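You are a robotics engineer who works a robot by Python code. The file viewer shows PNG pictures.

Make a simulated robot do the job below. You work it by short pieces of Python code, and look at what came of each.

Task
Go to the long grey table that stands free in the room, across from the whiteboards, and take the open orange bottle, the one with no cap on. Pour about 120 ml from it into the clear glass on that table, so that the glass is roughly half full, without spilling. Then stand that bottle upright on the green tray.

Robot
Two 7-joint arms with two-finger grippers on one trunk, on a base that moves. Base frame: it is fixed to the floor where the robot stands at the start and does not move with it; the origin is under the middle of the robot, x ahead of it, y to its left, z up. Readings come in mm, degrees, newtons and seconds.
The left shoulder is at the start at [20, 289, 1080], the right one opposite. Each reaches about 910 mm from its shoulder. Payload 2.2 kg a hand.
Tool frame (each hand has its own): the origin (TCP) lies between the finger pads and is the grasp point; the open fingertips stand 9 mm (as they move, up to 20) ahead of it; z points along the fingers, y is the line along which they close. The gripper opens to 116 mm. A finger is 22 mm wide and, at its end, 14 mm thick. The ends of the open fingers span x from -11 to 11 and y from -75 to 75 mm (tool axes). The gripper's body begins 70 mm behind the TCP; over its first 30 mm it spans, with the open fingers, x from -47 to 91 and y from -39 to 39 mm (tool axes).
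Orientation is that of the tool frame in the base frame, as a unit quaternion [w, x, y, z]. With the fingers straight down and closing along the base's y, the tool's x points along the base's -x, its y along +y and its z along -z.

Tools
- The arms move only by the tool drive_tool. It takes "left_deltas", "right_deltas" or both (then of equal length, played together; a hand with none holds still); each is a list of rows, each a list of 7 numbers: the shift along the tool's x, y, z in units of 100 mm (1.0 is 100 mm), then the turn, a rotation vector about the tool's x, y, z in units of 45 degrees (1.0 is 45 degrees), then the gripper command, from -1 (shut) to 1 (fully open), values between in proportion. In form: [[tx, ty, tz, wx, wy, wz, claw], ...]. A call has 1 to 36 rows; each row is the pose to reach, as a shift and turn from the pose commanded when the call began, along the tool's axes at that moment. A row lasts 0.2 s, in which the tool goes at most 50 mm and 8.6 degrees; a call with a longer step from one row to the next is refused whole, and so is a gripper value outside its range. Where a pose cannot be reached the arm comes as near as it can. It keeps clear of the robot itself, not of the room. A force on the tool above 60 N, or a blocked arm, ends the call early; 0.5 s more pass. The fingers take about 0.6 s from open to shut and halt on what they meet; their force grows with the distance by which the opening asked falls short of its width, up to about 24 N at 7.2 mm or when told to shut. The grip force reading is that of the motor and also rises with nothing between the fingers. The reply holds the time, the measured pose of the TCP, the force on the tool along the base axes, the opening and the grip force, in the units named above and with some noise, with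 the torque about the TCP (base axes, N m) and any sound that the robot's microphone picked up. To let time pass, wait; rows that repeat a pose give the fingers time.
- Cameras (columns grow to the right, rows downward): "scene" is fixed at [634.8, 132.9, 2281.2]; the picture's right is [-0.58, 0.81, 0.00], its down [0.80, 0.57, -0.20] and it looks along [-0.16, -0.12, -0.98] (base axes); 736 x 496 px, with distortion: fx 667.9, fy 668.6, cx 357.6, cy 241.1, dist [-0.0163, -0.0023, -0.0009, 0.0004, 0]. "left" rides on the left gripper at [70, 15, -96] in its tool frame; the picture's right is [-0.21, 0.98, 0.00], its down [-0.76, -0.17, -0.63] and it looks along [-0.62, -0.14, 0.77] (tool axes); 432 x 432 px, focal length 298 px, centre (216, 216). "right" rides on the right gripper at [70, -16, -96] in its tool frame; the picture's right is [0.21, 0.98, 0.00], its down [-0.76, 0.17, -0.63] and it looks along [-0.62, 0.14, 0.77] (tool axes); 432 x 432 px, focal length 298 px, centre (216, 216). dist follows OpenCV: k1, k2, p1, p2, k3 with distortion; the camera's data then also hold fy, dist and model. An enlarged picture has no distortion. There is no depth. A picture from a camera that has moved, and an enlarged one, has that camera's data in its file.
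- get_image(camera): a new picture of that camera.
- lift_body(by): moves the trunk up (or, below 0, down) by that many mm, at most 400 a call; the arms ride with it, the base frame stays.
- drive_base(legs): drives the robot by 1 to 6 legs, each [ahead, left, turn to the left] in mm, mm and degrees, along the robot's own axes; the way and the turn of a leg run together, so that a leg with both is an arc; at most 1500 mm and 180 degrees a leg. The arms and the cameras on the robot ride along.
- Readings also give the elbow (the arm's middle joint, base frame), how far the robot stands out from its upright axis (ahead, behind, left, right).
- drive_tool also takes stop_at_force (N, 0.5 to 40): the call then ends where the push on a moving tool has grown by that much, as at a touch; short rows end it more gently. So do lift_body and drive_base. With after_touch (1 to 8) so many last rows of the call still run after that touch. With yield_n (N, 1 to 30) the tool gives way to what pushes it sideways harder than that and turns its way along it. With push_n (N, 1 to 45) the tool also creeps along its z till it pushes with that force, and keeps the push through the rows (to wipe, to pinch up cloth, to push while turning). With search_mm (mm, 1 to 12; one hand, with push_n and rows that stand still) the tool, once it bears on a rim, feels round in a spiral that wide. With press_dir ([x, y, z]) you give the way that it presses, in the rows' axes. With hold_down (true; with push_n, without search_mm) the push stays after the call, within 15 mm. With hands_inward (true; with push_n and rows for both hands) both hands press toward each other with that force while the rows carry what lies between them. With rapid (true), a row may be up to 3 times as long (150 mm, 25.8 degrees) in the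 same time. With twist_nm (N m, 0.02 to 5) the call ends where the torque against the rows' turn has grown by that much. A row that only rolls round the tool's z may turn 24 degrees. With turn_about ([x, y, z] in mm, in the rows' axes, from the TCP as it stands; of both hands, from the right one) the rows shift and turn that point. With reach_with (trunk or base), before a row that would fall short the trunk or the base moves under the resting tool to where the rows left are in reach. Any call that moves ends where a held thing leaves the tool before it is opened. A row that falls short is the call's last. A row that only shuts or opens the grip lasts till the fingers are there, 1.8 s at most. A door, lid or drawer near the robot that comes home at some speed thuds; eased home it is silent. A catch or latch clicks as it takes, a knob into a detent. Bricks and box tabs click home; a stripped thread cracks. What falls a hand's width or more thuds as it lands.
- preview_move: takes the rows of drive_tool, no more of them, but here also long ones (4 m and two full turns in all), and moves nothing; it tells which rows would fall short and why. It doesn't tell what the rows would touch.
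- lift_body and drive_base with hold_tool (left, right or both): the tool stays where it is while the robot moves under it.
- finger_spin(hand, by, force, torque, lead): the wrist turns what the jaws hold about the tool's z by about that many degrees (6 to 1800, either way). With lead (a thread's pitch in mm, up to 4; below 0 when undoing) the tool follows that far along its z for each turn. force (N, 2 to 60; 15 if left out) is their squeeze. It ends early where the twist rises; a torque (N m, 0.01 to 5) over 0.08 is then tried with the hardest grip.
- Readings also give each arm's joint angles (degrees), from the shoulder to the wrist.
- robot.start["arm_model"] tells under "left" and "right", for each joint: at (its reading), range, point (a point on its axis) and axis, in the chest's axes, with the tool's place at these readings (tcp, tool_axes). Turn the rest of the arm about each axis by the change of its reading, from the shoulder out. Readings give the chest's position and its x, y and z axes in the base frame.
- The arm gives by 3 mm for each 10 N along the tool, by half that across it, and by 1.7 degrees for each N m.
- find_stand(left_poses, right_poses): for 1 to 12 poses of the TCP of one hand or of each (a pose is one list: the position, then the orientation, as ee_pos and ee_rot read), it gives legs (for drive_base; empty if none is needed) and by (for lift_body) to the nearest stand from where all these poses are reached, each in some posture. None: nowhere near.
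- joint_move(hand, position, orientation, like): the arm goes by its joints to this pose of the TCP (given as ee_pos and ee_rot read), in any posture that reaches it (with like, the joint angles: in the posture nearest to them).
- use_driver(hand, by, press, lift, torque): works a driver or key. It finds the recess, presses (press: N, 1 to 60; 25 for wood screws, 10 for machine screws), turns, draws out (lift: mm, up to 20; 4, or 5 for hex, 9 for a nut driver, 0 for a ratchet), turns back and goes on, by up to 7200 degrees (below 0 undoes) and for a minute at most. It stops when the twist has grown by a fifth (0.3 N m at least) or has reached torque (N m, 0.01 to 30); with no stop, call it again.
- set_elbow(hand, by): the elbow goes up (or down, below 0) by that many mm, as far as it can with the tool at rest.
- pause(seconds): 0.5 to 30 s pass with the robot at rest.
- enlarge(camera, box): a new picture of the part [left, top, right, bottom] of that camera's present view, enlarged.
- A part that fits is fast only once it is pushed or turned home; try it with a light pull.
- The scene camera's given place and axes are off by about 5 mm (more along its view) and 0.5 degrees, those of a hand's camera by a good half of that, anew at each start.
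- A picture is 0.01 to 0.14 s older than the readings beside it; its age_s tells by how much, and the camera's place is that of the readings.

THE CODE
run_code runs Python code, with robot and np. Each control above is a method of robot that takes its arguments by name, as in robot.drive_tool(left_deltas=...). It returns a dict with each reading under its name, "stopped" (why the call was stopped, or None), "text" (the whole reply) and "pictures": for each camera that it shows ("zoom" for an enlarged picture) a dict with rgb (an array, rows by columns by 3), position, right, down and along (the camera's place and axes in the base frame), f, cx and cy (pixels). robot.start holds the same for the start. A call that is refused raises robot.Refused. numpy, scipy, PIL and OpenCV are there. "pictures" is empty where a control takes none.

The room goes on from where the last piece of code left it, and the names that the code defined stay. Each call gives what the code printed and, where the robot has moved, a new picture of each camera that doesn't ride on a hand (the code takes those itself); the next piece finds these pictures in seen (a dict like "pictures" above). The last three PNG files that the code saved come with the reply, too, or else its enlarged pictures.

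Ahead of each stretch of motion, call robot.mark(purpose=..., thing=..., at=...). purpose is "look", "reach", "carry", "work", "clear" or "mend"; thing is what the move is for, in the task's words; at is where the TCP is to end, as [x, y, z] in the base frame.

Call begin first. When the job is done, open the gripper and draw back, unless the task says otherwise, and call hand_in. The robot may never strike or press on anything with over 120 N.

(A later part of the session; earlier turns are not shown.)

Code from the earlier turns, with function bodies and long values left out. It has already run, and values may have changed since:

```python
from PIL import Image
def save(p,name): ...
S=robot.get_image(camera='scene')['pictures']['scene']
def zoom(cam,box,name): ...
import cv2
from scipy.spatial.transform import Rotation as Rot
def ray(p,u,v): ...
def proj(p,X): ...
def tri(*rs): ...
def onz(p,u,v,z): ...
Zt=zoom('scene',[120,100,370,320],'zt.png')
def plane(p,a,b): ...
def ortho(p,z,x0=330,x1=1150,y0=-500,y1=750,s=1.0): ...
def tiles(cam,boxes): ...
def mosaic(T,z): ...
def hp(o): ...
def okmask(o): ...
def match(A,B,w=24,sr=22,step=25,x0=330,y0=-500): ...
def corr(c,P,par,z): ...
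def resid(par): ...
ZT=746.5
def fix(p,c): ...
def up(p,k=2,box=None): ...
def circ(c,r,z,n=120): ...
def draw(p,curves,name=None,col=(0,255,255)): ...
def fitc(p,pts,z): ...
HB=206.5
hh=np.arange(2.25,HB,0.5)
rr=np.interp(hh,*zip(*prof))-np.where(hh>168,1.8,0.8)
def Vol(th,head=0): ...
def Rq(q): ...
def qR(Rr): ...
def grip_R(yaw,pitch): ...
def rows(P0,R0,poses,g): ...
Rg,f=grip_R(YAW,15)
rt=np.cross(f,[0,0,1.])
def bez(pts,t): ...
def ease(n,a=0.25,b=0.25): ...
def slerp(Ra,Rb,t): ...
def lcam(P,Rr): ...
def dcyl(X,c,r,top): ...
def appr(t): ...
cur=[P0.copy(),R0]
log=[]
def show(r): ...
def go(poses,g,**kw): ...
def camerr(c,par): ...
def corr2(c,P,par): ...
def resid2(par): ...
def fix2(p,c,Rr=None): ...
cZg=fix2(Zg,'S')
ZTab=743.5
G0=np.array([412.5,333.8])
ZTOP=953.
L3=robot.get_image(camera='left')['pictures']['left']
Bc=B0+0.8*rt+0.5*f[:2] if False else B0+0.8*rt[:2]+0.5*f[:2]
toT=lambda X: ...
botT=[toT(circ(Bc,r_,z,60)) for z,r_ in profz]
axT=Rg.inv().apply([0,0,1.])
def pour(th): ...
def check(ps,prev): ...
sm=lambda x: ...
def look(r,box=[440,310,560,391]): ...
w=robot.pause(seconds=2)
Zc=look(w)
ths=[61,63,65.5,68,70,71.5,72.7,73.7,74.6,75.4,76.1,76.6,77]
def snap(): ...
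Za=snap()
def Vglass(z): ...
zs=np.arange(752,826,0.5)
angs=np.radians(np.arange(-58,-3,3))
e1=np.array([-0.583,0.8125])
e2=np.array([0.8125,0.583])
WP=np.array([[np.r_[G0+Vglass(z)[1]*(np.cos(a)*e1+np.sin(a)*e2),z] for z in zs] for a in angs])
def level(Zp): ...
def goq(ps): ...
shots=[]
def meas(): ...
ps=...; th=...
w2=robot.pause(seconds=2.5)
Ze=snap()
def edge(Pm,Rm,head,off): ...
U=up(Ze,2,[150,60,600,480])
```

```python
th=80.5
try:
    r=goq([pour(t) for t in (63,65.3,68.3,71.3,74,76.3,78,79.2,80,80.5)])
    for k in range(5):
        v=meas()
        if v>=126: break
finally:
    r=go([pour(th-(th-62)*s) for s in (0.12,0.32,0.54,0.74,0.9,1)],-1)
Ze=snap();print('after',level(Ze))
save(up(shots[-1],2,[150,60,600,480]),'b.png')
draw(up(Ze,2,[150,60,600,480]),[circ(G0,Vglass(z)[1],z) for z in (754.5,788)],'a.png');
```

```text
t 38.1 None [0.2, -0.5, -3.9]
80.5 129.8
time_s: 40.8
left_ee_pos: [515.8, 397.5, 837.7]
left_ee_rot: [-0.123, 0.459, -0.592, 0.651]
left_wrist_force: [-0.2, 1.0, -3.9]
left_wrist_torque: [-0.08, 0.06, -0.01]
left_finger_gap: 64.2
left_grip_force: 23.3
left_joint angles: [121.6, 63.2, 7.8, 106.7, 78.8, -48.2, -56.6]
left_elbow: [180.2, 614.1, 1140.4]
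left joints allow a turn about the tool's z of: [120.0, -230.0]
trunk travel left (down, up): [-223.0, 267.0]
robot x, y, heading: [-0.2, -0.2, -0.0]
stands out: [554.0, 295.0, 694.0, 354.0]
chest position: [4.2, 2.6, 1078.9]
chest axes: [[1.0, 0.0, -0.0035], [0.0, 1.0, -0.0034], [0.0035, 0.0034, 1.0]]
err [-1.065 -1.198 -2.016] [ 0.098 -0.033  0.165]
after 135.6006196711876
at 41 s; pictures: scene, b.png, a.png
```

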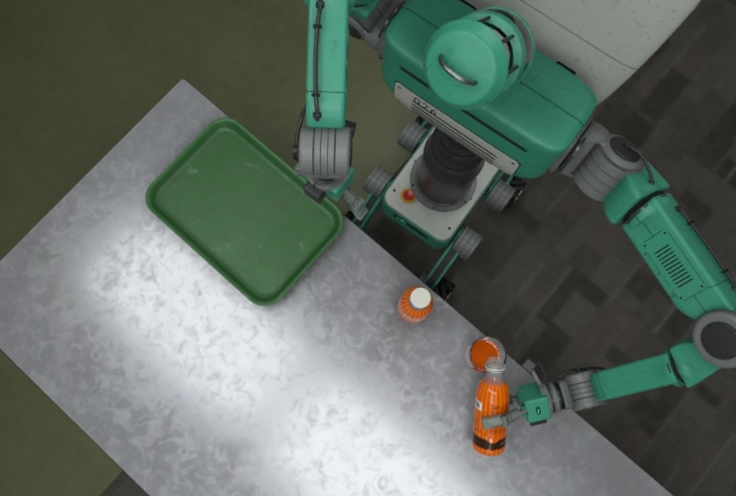

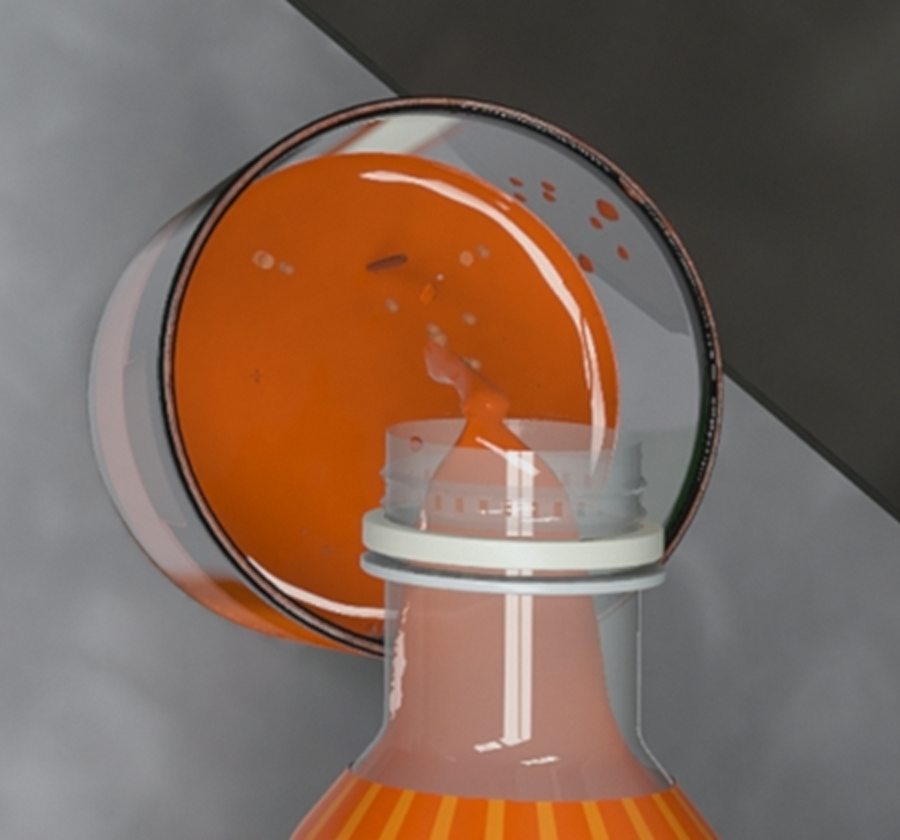

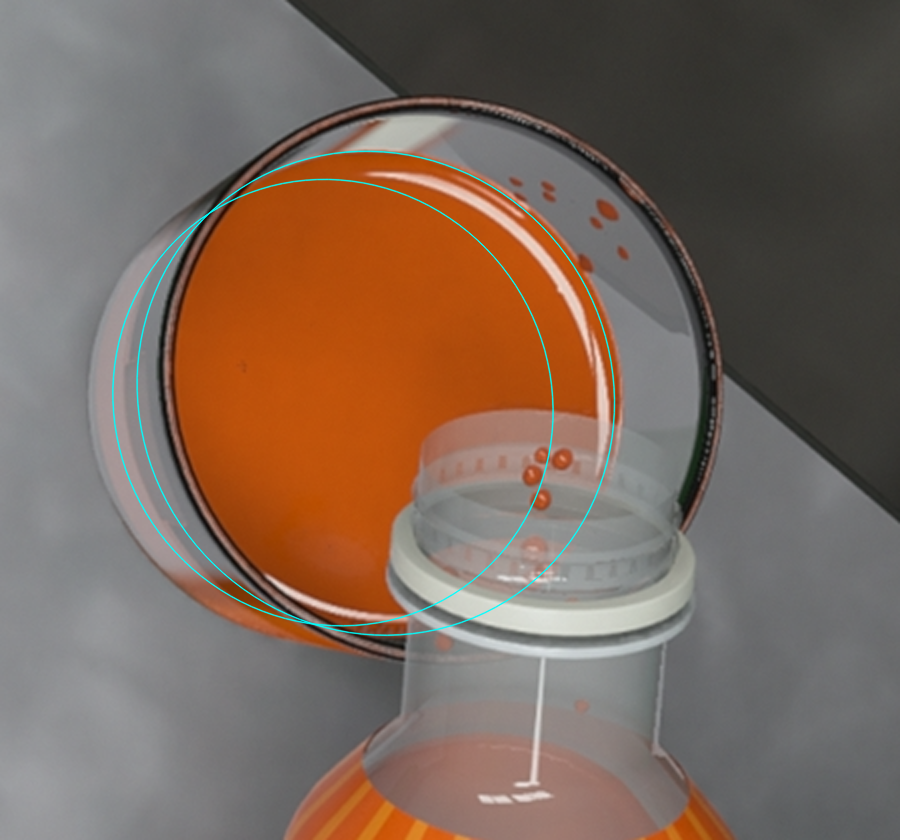

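```python
print(level(snap()))
cS=fix2(S,'S');cZt=fix2(Zt,'S')
print('tray flat',[onz(cZt,u,v,747).round() for u,v in [(320,65),(168,220),(415,442),(568,277)]])
print('edge',onz(cZt,288,0,744),onz(cZg,224,0,744),onz(cZg,708,412,744),'corner',onz(cS,183,79,744))
for z in (0,450,750): print(z,[onz(cS,u,v,z).round() for u,v in [(600,97),(695,0),(470,0)]])
Zk=fix2(zoom('scene',[330,0,736,270],'a.png'),'S')
Zw=fix2(zoom('scene',[310,100,560,320],'b.png'),'S')
Zr=fix2(zoom('scene',[100,0,420,220],'c.png'),'S')
```

```text
135.6006196711876
tray flat [array([ 324., -485.,  747.]), array([ 555., -507.,  747.]), array([ 590., -151.,  747.]), array([ 357., -127.,  747.])]
edge [ 284.215 -561.415  744.   ] [362.478 269.115 744.   ] [379.62  454.454 744.   ] corner [ 279.454 -650.688  744.   ]
0 [array([-740.,  264.,    0.]), array([-1300.,   353.,     0.]), array([-787., -347.,    0.])]
450 [array([-471.,  239.,  450.]), array([-921.,  310.,  450.]), array([-509., -252.,  450.])]
750 [array([-291.,  222.,  750.]), array([-668.,  282.,  750.]), array([-323., -189.,  750.])]
a.png {'position': array([ 634.8,  132.9, 2281.2]), 'right': array([-0.583,  0.812,  0.   ]), 'down': array([ 0.796,  0.571, -0.203]), 'along': array([-0.165, -0.118, -0.979]), 'f': 1203.4, 'cx': 49.7, 'cy': 441.4, 'age_s': 0.045} (499, 736, 3)
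b.png {'position': array([ 634.8,  132.9, 2281.2]), 'right': array([-0.583,  0.812,  0.   ]), 'down': array([ 0.796,  0.571, -0.203]), 'along': array([-0.165, -0.118, -0.979]), 'f': 1514.9, 'cx': 192.0, 'cy': 319.8, 'age_s': 0.045} (499, 736, 3)
c.png {'position': array([ 634.8,  132.9, 2281.2]), 'right': array([-0.583,  0.812,  0.   ]), 'down': array([ 0.796,  0.571, -0.203]), 'along': array([-0.165, -0.118, -0.979]), 'f': 1510.3, 'cx': 589.9, 'cy': 546.6, 'age_s': 0.045} (499, 736, 3)
at 41 s; pictures: a.png, b.png, c.png
```

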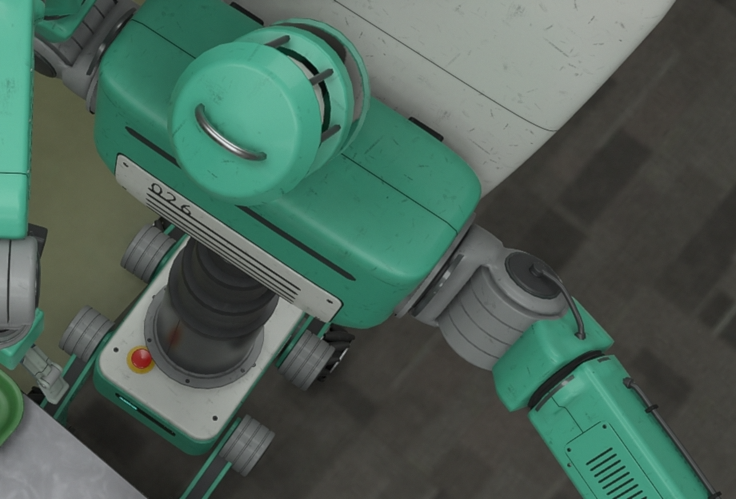

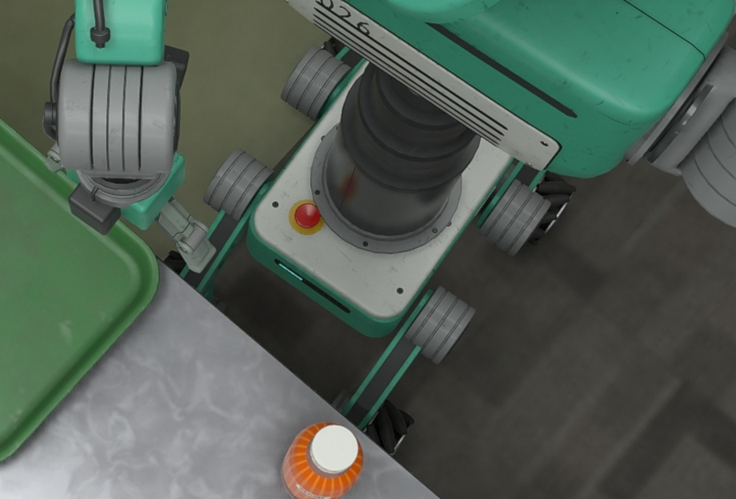

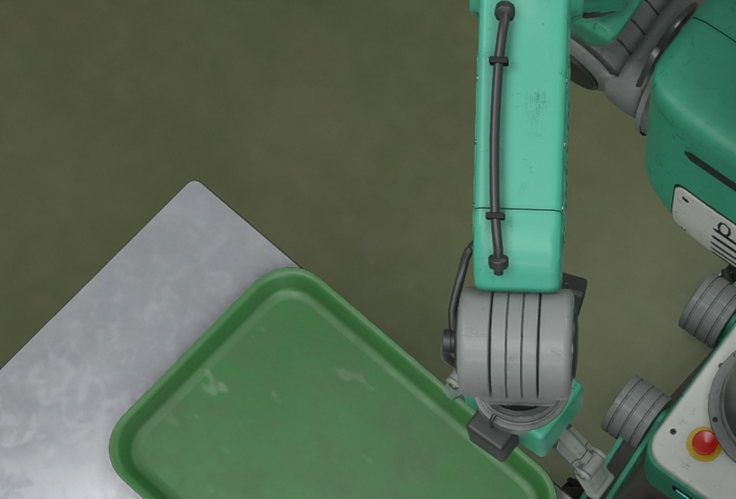

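```python
Ps,Rs=cur[0].copy(),cur[1]
Pc=np.array([550,215,1035.])
c4=[Ps,Ps+[8,-3,70],[550,330,1030],Pc]
N=17
ps=[(bez(c4,t),slerp(Rs,Rg,sm((i+1)/N/0.8))) for i,t in enumerate(ease(N,.3,.3))]
check(ps,cur)
print(robot.preview_move(left_deltas=rows(*cur,ps+[(np.array([505,203,830.]),Rg),(np.array([505,203,830.])-Rg.apply([0,0,100]),Rg)],-1))['text'])
```

```text
[517. 399. 841.] 2 1.0 tilt 61.0 hand-glass 28 hand-table 42 bot-glass 14 bot-table 28 other 148
[518. 398. 847.] 5 2.7 tilt 58.4 hand-glass 29 hand-table 48 bot-glass 19 bot-table 31 other 150
[519. 397. 856.] 9 4.1 tilt 54.3 hand-glass 36 hand-table 58 bot-glass 29 bot-table 37 other 151
[521. 394. 870.] 14 5.2 tilt 49.1 hand-glass 34 hand-table 74 bot-glass 44 bot-table 47 other 153
[524. 389. 888.] 19 6.0 tilt 43.0 hand-glass 39 hand-table 95 bot-glass 62 bot-table 61 other 155
[527. 381. 909.] 23 6.6 tilt 36.4 hand-glass 52 hand-table 120 bot-glass 75 bot-table 78 other 161
[531. 370. 931.] 24 6.8 tilt 29.6 hand-glass 70 hand-table 144 bot-glass 82 bot-table 97 other 162
[535. 356. 952.] 25 6.8 tilt 22.9 hand-glass 90 hand-table 167 bot-glass 82 bot-table 117 other 150
[538. 341. 971.] 26 6.4 tilt 16.5 hand-glass 104 hand-table 190 bot-glass 84 bot-table 137 other 137
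[542. 323. 990.] 26 5.7 tilt 10.7 hand-glass 121 hand-table 212 bot-glass 92 bot-table 156 other 126
[ 545.  302. 1006.] 26 4.8 tilt 5.9 hand-glass 138 hand-table 231 bot-glass 104 bot-table 174 other 116
[ 547.  280. 1019.] 26 3.6 tilt 2.4 hand-glass 154 hand-table 246 bot-glass 118 bot-table 189 other 106
[ 549.  258. 1027.] 24 2.0 tilt 0.4 hand-glass 165 hand-table 256 bot-glass 130 bot-table 198 other 99
[ 550.  240. 1032.] 19 0.4 tilt 0.0 hand-glass 172 hand-table 261 bot-glass 140 bot-table 203 other 93
[ 550.  226. 1034.] 14 0.0 tilt 0.0 hand-glass 176 hand-table 263 bot-glass 147 bot-table 205 other 85
[ 550.  218. 1035.] 8 0.0 tilt 0.0 hand-glass 179 hand-table 264 bot-glass 151 bot-table 206 other 81
[ 550.  215. 1035.] 3 0.0 tilt 0.0 hand-glass 180 hand-table 264 bot-glass 152 bot-table 206 other 79
every row is in reach
at 41 s; pictures: scene
```

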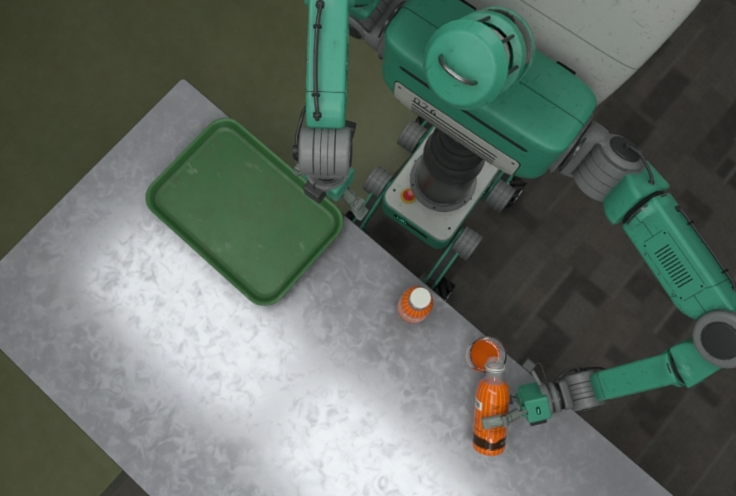

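```python
Pt=np.array([478.,-297.,832.])
robot.mark(purpose='carry',thing='the open orange bottle, to the green tray',at=[float(x) for x in Pt])
r=go(ps,-1)
Ze=snap();print('level',level(Ze));save(up(Ze,2,[100,40,640,490]),'a.png')
Lh=robot.get_image(camera='left')['pictures']['left']
Image.fromarray(np.hstack([L3['rgb'],Lh['rgb']]).astype(np.uint8)).save('c.png')
```

```text
time_s: 44.6
left_ee_pos: [550.2, 213.7, 1032.4]
left_ee_rot: [0.277, 0.703, -0.367, 0.542]
left_wrist_force: [-0.7, 0.9, -4.5]
left_wrist_torque: [-0.07, -0.01, 0.02]
left_finger_gap: 64.2
left_grip_force: 23.4
left_joint angles: [147.5, 33.2, 8.7, 117.0, 89.8, -37.2, 25.2]
left_elbow: [210.4, 484.6, 1323.3]
left joints allow a turn about the tool's z of: [330.0, -140.0]
trunk travel left (down, up): [-223.0, 267.0]
robot x, y, heading: [-0.2, -0.2, -0.0]
stands out: [599.0, 295.0, 565.0, 356.0]
chest position: [4.0, 1.7, 1079.1]
chest axes: [[1.0, 0.0, -0.0038], [0.0, 1.0, -0.002], [0.0038, 0.002, 1.0]]
err [ 0.2 -1.3 -2.6] [ 0.264 -0.401  0.235]
level 127.91202167314941
at 45 s; pictures: scene, a.png, c.png
```

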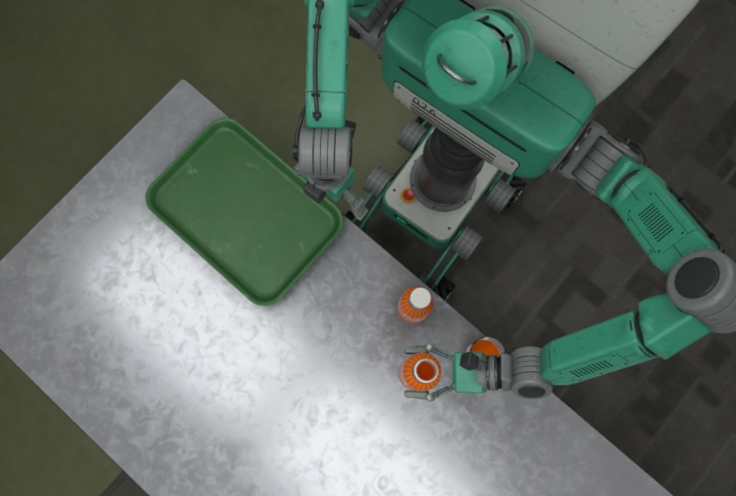

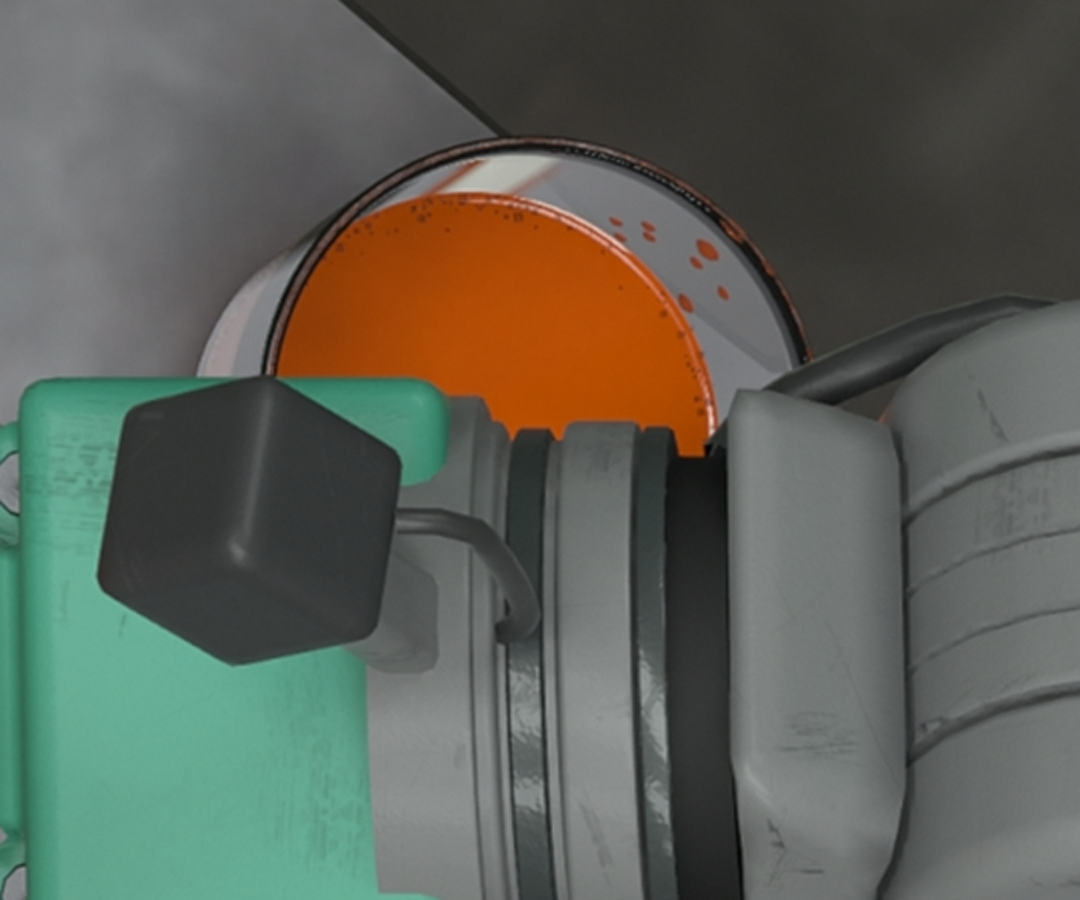

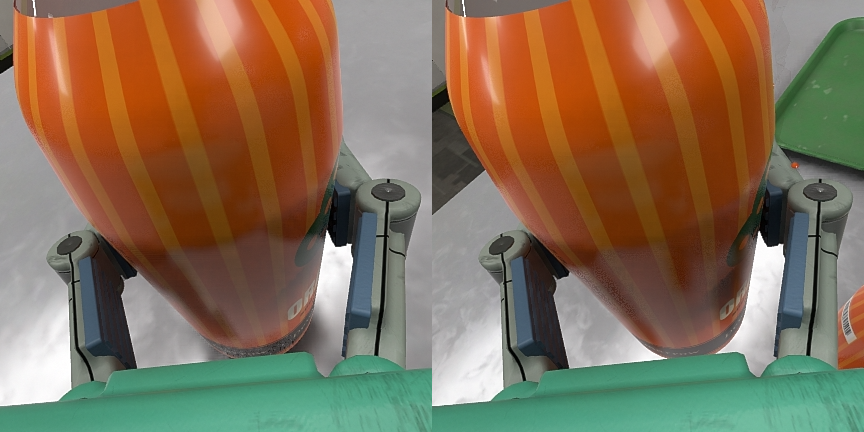

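```python
Zd=zoom('left',[330,130,402,202],'a.png')
r=robot.drive_base(legs=[[-40,-500,0]]);log.append(r);print(r['text'])
Lh=robot.get_image(camera='left')['pictures']['left'];save(up(Lh),'c.png')
Zq=zoom('scene',[370,280,600,470],'b.png')
print('level',level(snap()))
```

```text
a.png {'position': array([ 496.4,  265.8, 1125.2]), 'right': array([-0.83 , -0.516, -0.214]), 'down': array([-0.326,  0.758, -0.566]), 'along': array([ 0.454, -0.4  , -0.796]), 'f': 1788.5, 'cx': -684.0, 'cy': 516.0, 'age_s': 0.038} (432, 432, 3)
time_s: 48.2
left_ee_pos: [510.3, -307.6, 1033.2]
left_ee_rot: [0.283, 0.702, -0.371, 0.538]
left_wrist_force: [0.7, 0.8, -4.0]
left_wrist_torque: [-0.01, -0.03, 0.01]
left_finger_gap: 64.2
left_grip_force: 23.8
left_joint angles: [147.6, 33.0, 8.6, 116.8, 89.4, -37.2, 26.0]
left_elbow: [171.1, -35.2, 1323.0]
right_ee_pos: [345.2, -617.7, 1156.8]
right_ee_rot: [-0.001, 0.005, 1.0, -0.001]
right_wrist_force: [-0.3, -0.7, 0.1]
right_wrist_torque: [0.03, 0.01, 0.02]
right_finger_gap: 114.3
right_grip_force: 0.1
right_joint angles: [170.1, 1.3, 32.6, 99.3, -6.8, -73.0, 34.0]
right_elbow: [63.9, -800.0, 1432.5]
trunk travel left (down, up): [-223.0, 267.0]
robot x, y, heading: [-38.6, -514.0, -0.7]
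stands out: [599.0, 291.0, 564.0, 356.0]
chest position: [-39.6, -515.1, 1078.3]
chest axes: [[0.9999, -0.0104, -0.0037], [0.0104, 0.9999, -0.0019], [0.0037, 0.0019, 1.0]]
b.png {'position': array([ 634.8,  132.9, 2281.2]), 'right': array([-0.583,  0.812,  0.   ]), 'down': array([ 0.796,  0.571, -0.203]), 'along': array([-0.165, -0.118, -0.979]), 'f': 1745.6, 'cx': 33.5, 'cy': -101.6, 'age_s': 0.035} (499, 736, 3)
level 129.82924734173787
at 48 s; pictures: scene, a.png, c.png, b.png
```

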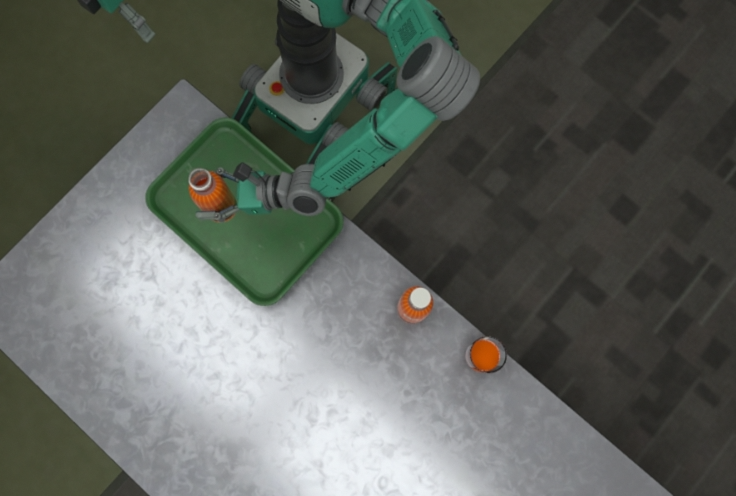

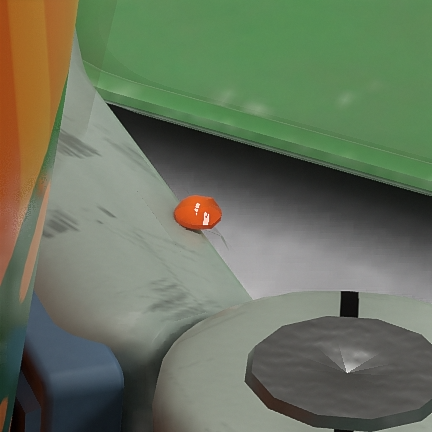

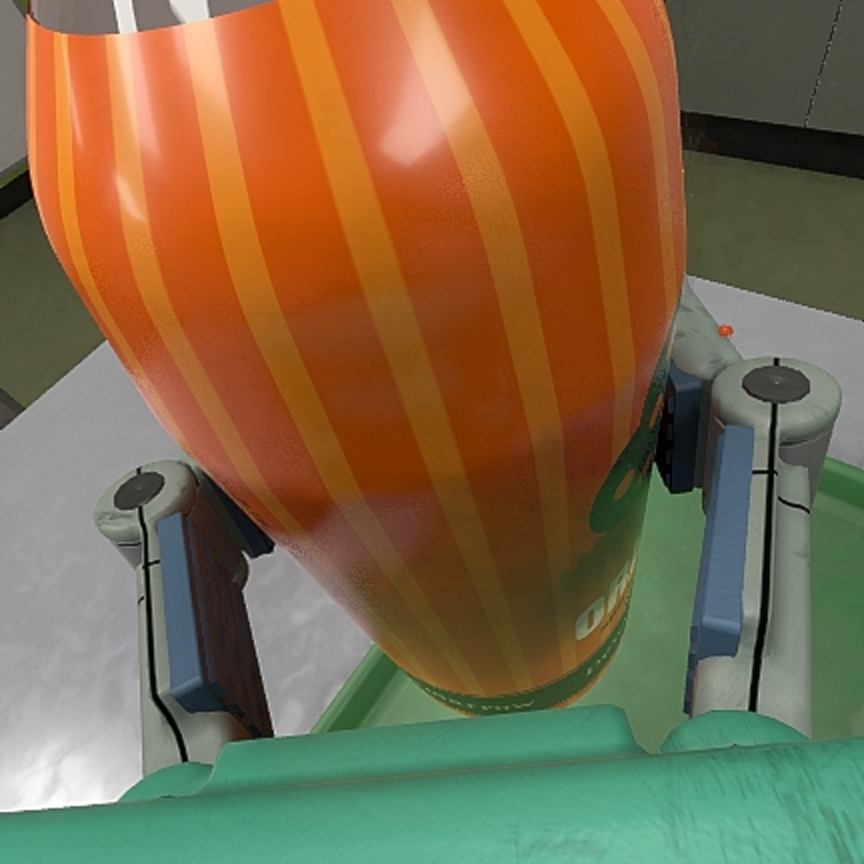

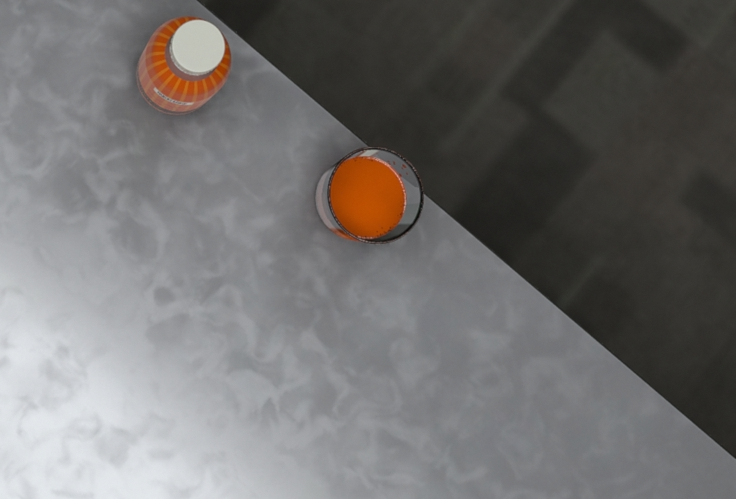

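```python
cur[:]=[np.array(r['left_ee_pos']),Rq(r['left_ee_rot'])]
Rt=Rot.from_euler('z',-0.5,degrees=True)*Rg
Pt=np.array([478.,-312.,832.])
robot.mark(purpose='carry',thing='the open orange bottle, onto the green tray',at=[float(x) for x in Pt])
Ps,Rs=cur[0].copy(),cur[1];Pa=Pt+[0,0,15]
r=go([(bez([Ps,Pa+[0,0,80],Pa],t),slerp(Rs,Rt,t)) for t in ease(10,.3,.45)],-1)
if r['stopped'] is None:
    r=go([(Pa-[0,0,3*k],Rt) for k in range(1,10)],-1,stop_at_force=3.5)
Lh=robot.get_image(camera='left')['pictures']['left']
Image.fromarray(np.hstack([L3['rgb'],Lh['rgb']]).astype(np.uint8)).save('c.png')
Zq=zoom('scene',[140,120,370,300],'b.png')
```

```text
time_s: 50.4
left_ee_pos: [476.4, -311.9, 846.8]
left_ee_rot: [0.282, 0.703, -0.37, 0.539]
left_wrist_force: [-0.5, 0.4, -4.0]
left_wrist_torque: [-0.01, -0.04, 0.02]
left_finger_gap: 64.2
left_grip_force: 23.2
left_joint angles: [119.7, 36.0, 12.4, 116.0, 100.6, -47.0, -4.6]
left_elbow: [257.8, -23.3, 1200.8]
left joints allow a turn about the tool's z of: [190.0, -180.0]
trunk travel left (down, up): [-223.0, 267.0]
robot x, y, heading: [-38.6, -513.7, -0.7]
stands out: [566.0, 291.0, 580.0, 355.0]
chest position: [-39.4, -514.6, 1078.0]
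chest axes: [[0.9999, -0.0103, -0.0039], [0.0103, 0.9999, -0.0021], [0.0039, 0.0021, 1.0]]
err [-1.6  0.1 -0.2] [ 0.172 -0.046  0.087]
time_s: 52.3
left_ee_pos: [478.4, -310.4, 831.8]
left_ee_rot: [0.282, 0.703, -0.37, 0.538]
left_wrist_force: [0.3, -0.3, -3.6]
left_wrist_torque: [-0.06, -0.01, 0.01]
left_finger_gap: 64.2
left_grip_force: 23.0
left_joint angles: [117.0, 35.9, 13.1, 114.4, 100.4, -47.7, -5.2]
left_elbow: [264.3, -25.9, 1189.2]
left joints allow a turn about the tool's z of: [190.0, -180.0]
trunk travel left (down, up): [-223.0, 267.0]
robot x, y, heading: [-38.7, -513.7, -0.7]
stands out: [567.0, 291.0, 579.0, 355.0]
chest position: [-39.7, -514.6, 1077.9]
chest axes: [[0.9999, -0.0103, -0.0037], [0.0103, 0.9999, -0.002], [0.0037, 0.002, 1.0]]
stopped in row 7 (left hand): the force on the tool changed by as much as was asked; the commanded pose now lies on the row's line, as far along as the tool got
err [ 0.4  1.6 11.8] [0.214 0.034 0.054]
b.png {'position': array([ 634.8,  132.9, 2281.2]), 'right': array([-0.583,  0.812,  0.   ]), 'down': array([ 0.796,  0.571, -0.203]), 'along': array([-0.165, -0.118, -0.979]), 'f': 1850.6, 'cx': 652.9, 'cy': 335.6, 'age_s': 0.033} (499, 736, 3)
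at 52 s; pictures: scene, c.png, b.png
```

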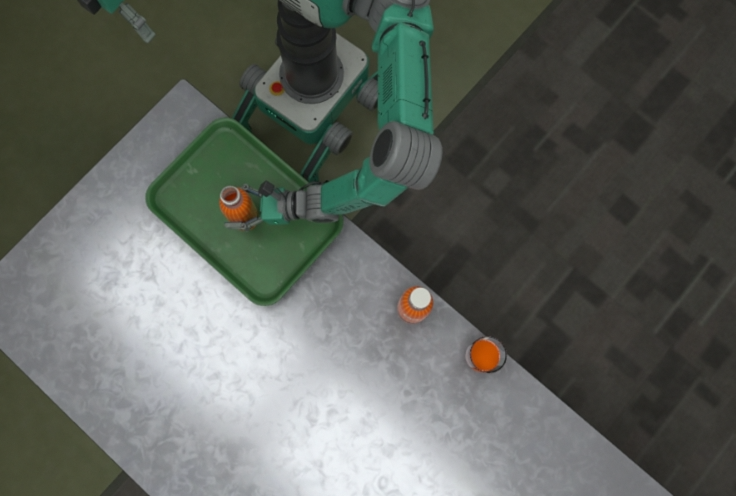

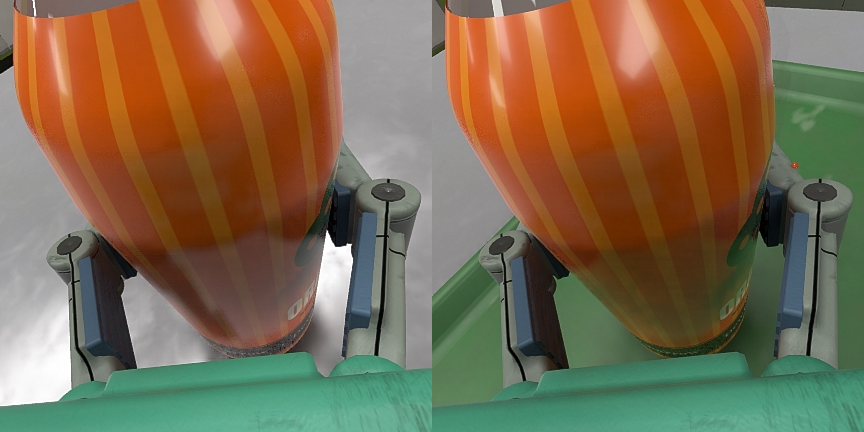

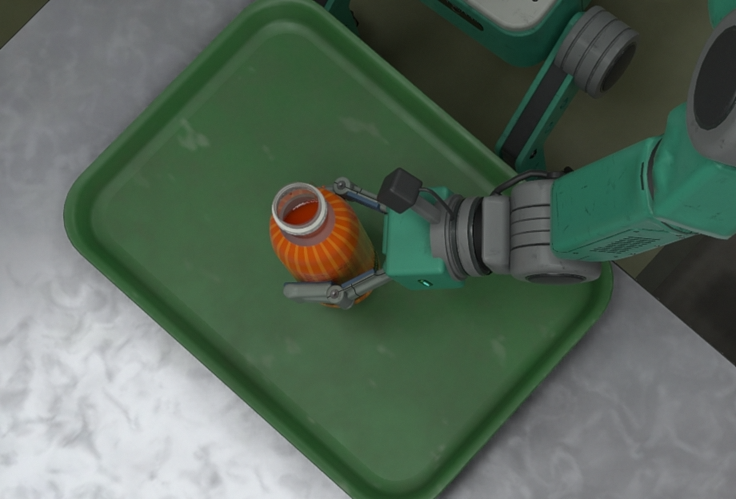

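```python
Ps,Rs=cur[0]-[0,0,1.0],cur[1]
Pb=Ps-Rs.apply([0,0,125])+[0,0,70]
robot.mark(purpose='clear',thing='the open orange bottle on the green tray',at=[float(x) for x in Pb])
back=[(bez([Ps,Ps-Rs.apply([0,0,95]),Pb],t),Rs) for t in ease(10,.35,.35)]
ps=[(Ps,Rs),(Ps,Rs)]+back;gs=[0.0,0.65]+[1]*10
print(robot.preview_move(left_deltas=rows(*cur,ps,gs))['text'])
r=go(ps,gs)
Lh=robot.get_image(camera='left')['pictures']['left']
Bt=(Ps+Rs.apply(toT(np.r_[Bc,830])))[:2];print(Bt)
draw(up(fix2(Lh,None,Rq(r['left_ee_rot']))),[circ(Bt,35,ZTab+11),circ(Bt,22,ZT+164),circ(Bt,17.3,ZTOP+3)],'c.png')
Zq=zoom('scene',[140,120,370,300],'b.png')
Ze=snap();print('level',level(Ze));save(Ze,'a.png')
```

```text
every row is in reach
time_s: 55.6
left_ee_pos: [408.1, -214.1, 933.5]
left_ee_rot: [0.282, 0.703, -0.369, 0.538]
left_wrist_force: [0.8, -0.3, -0.7]
left_wrist_torque: [0.0, 0.01, -0.01]
left_finger_gap: 114.2
left_grip_force: 0.0
left_joint angles: [148.4, 43.4, -13.0, 127.0, 80.8, -48.7, 10.5]
left_elbow: [145.1, 23.6, 1282.7]
left joints allow a turn about the tool's z of: [260.0, -160.0]
trunk travel left (down, up): [-223.0, 267.0]
robot x, y, heading: [-38.6, -513.7, -0.7]
stands out: [515.0, 291.0, 627.0, 355.0]
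chest position: [-40.6, -513.8, 1078.8]
chest axes: [[0.9999, -0.0103, -0.0029], [0.0103, 0.9999, -0.0024], [0.0029, 0.0023, 1.0]]
err [-1.837 -3.019 -0.065] [-0.062  0.032  0.081]
[ 473.186 -303.432]
b.png {'position': array([ 634.8,  132.9, 2281.2]), 'right': array([-0.583,  0.812,  0.   ]), 'down': array([ 0.796,  0.571, -0.203]), 'along': array([-0.165, -0.118, -0.979]), 'f': 1850.6, 'cx': 652.9, 'cy': 335.6, 'age_s': 0.051} (499, 736, 3)
level 129.82924734173787
at 56 s; pictures: scene, c.png, b.png, a.png
```

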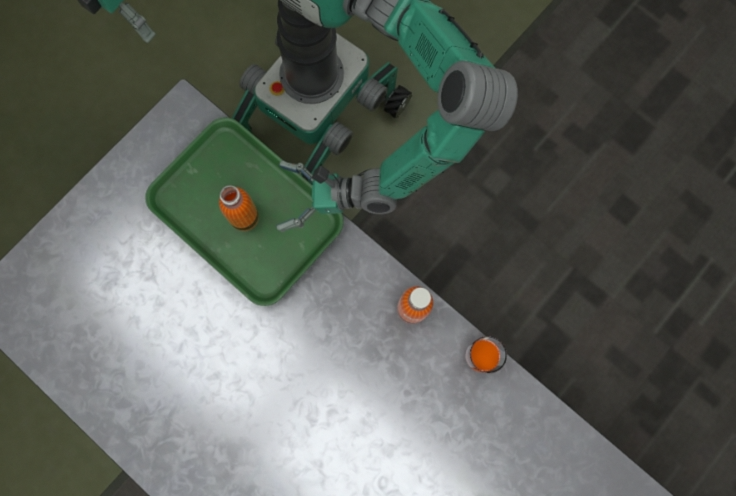

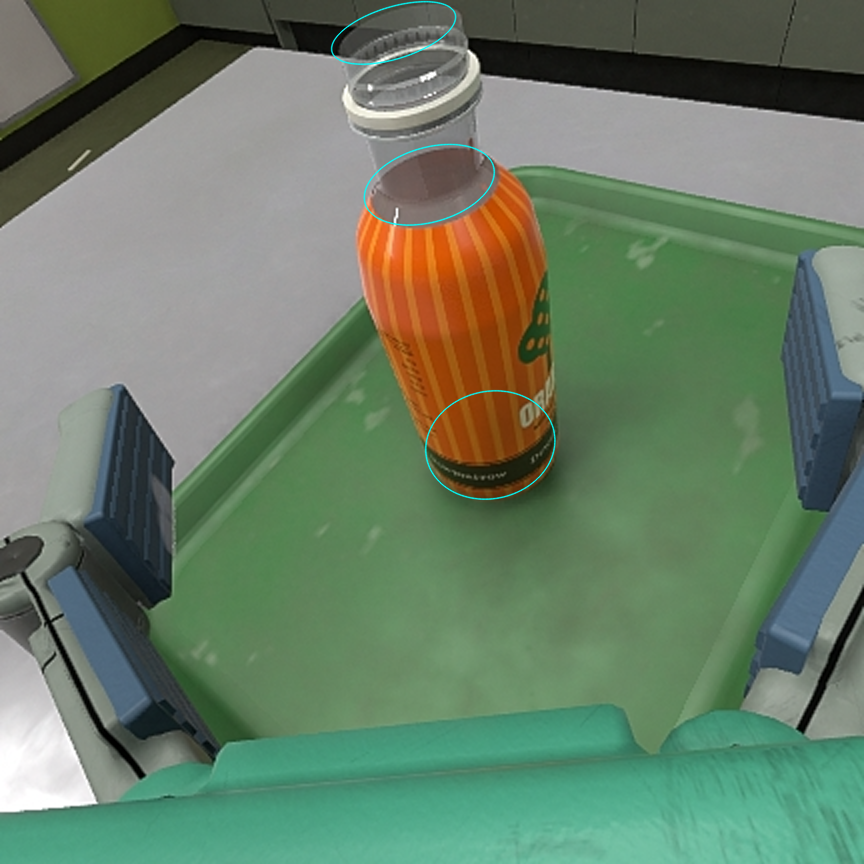

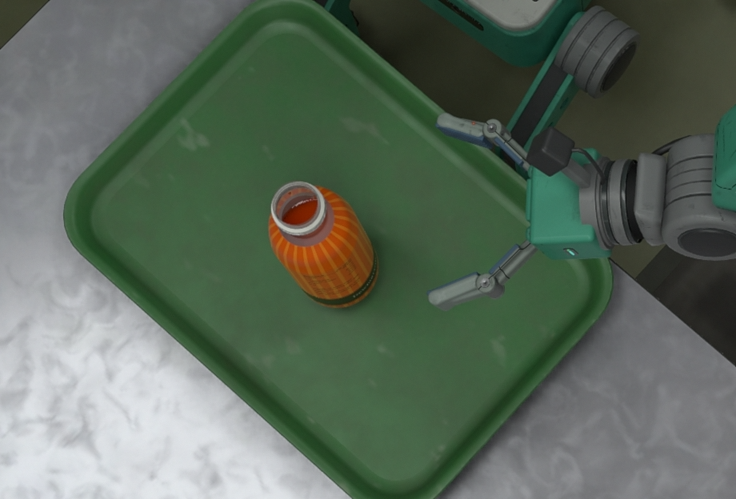

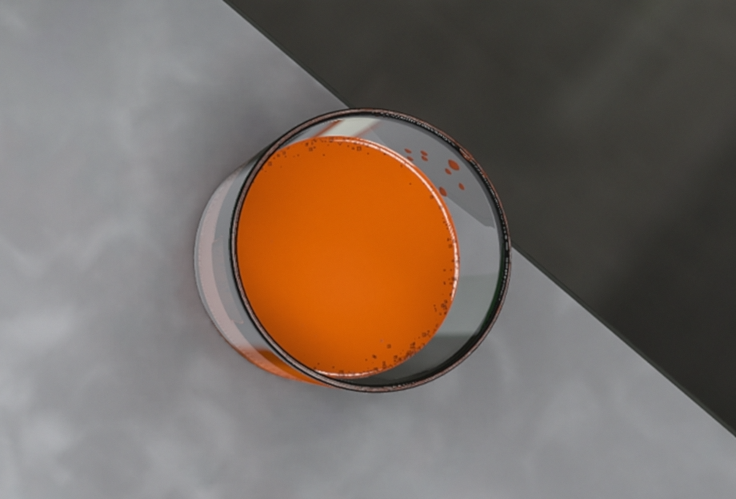

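Request:
hand_in()

```text
Handed in.
```

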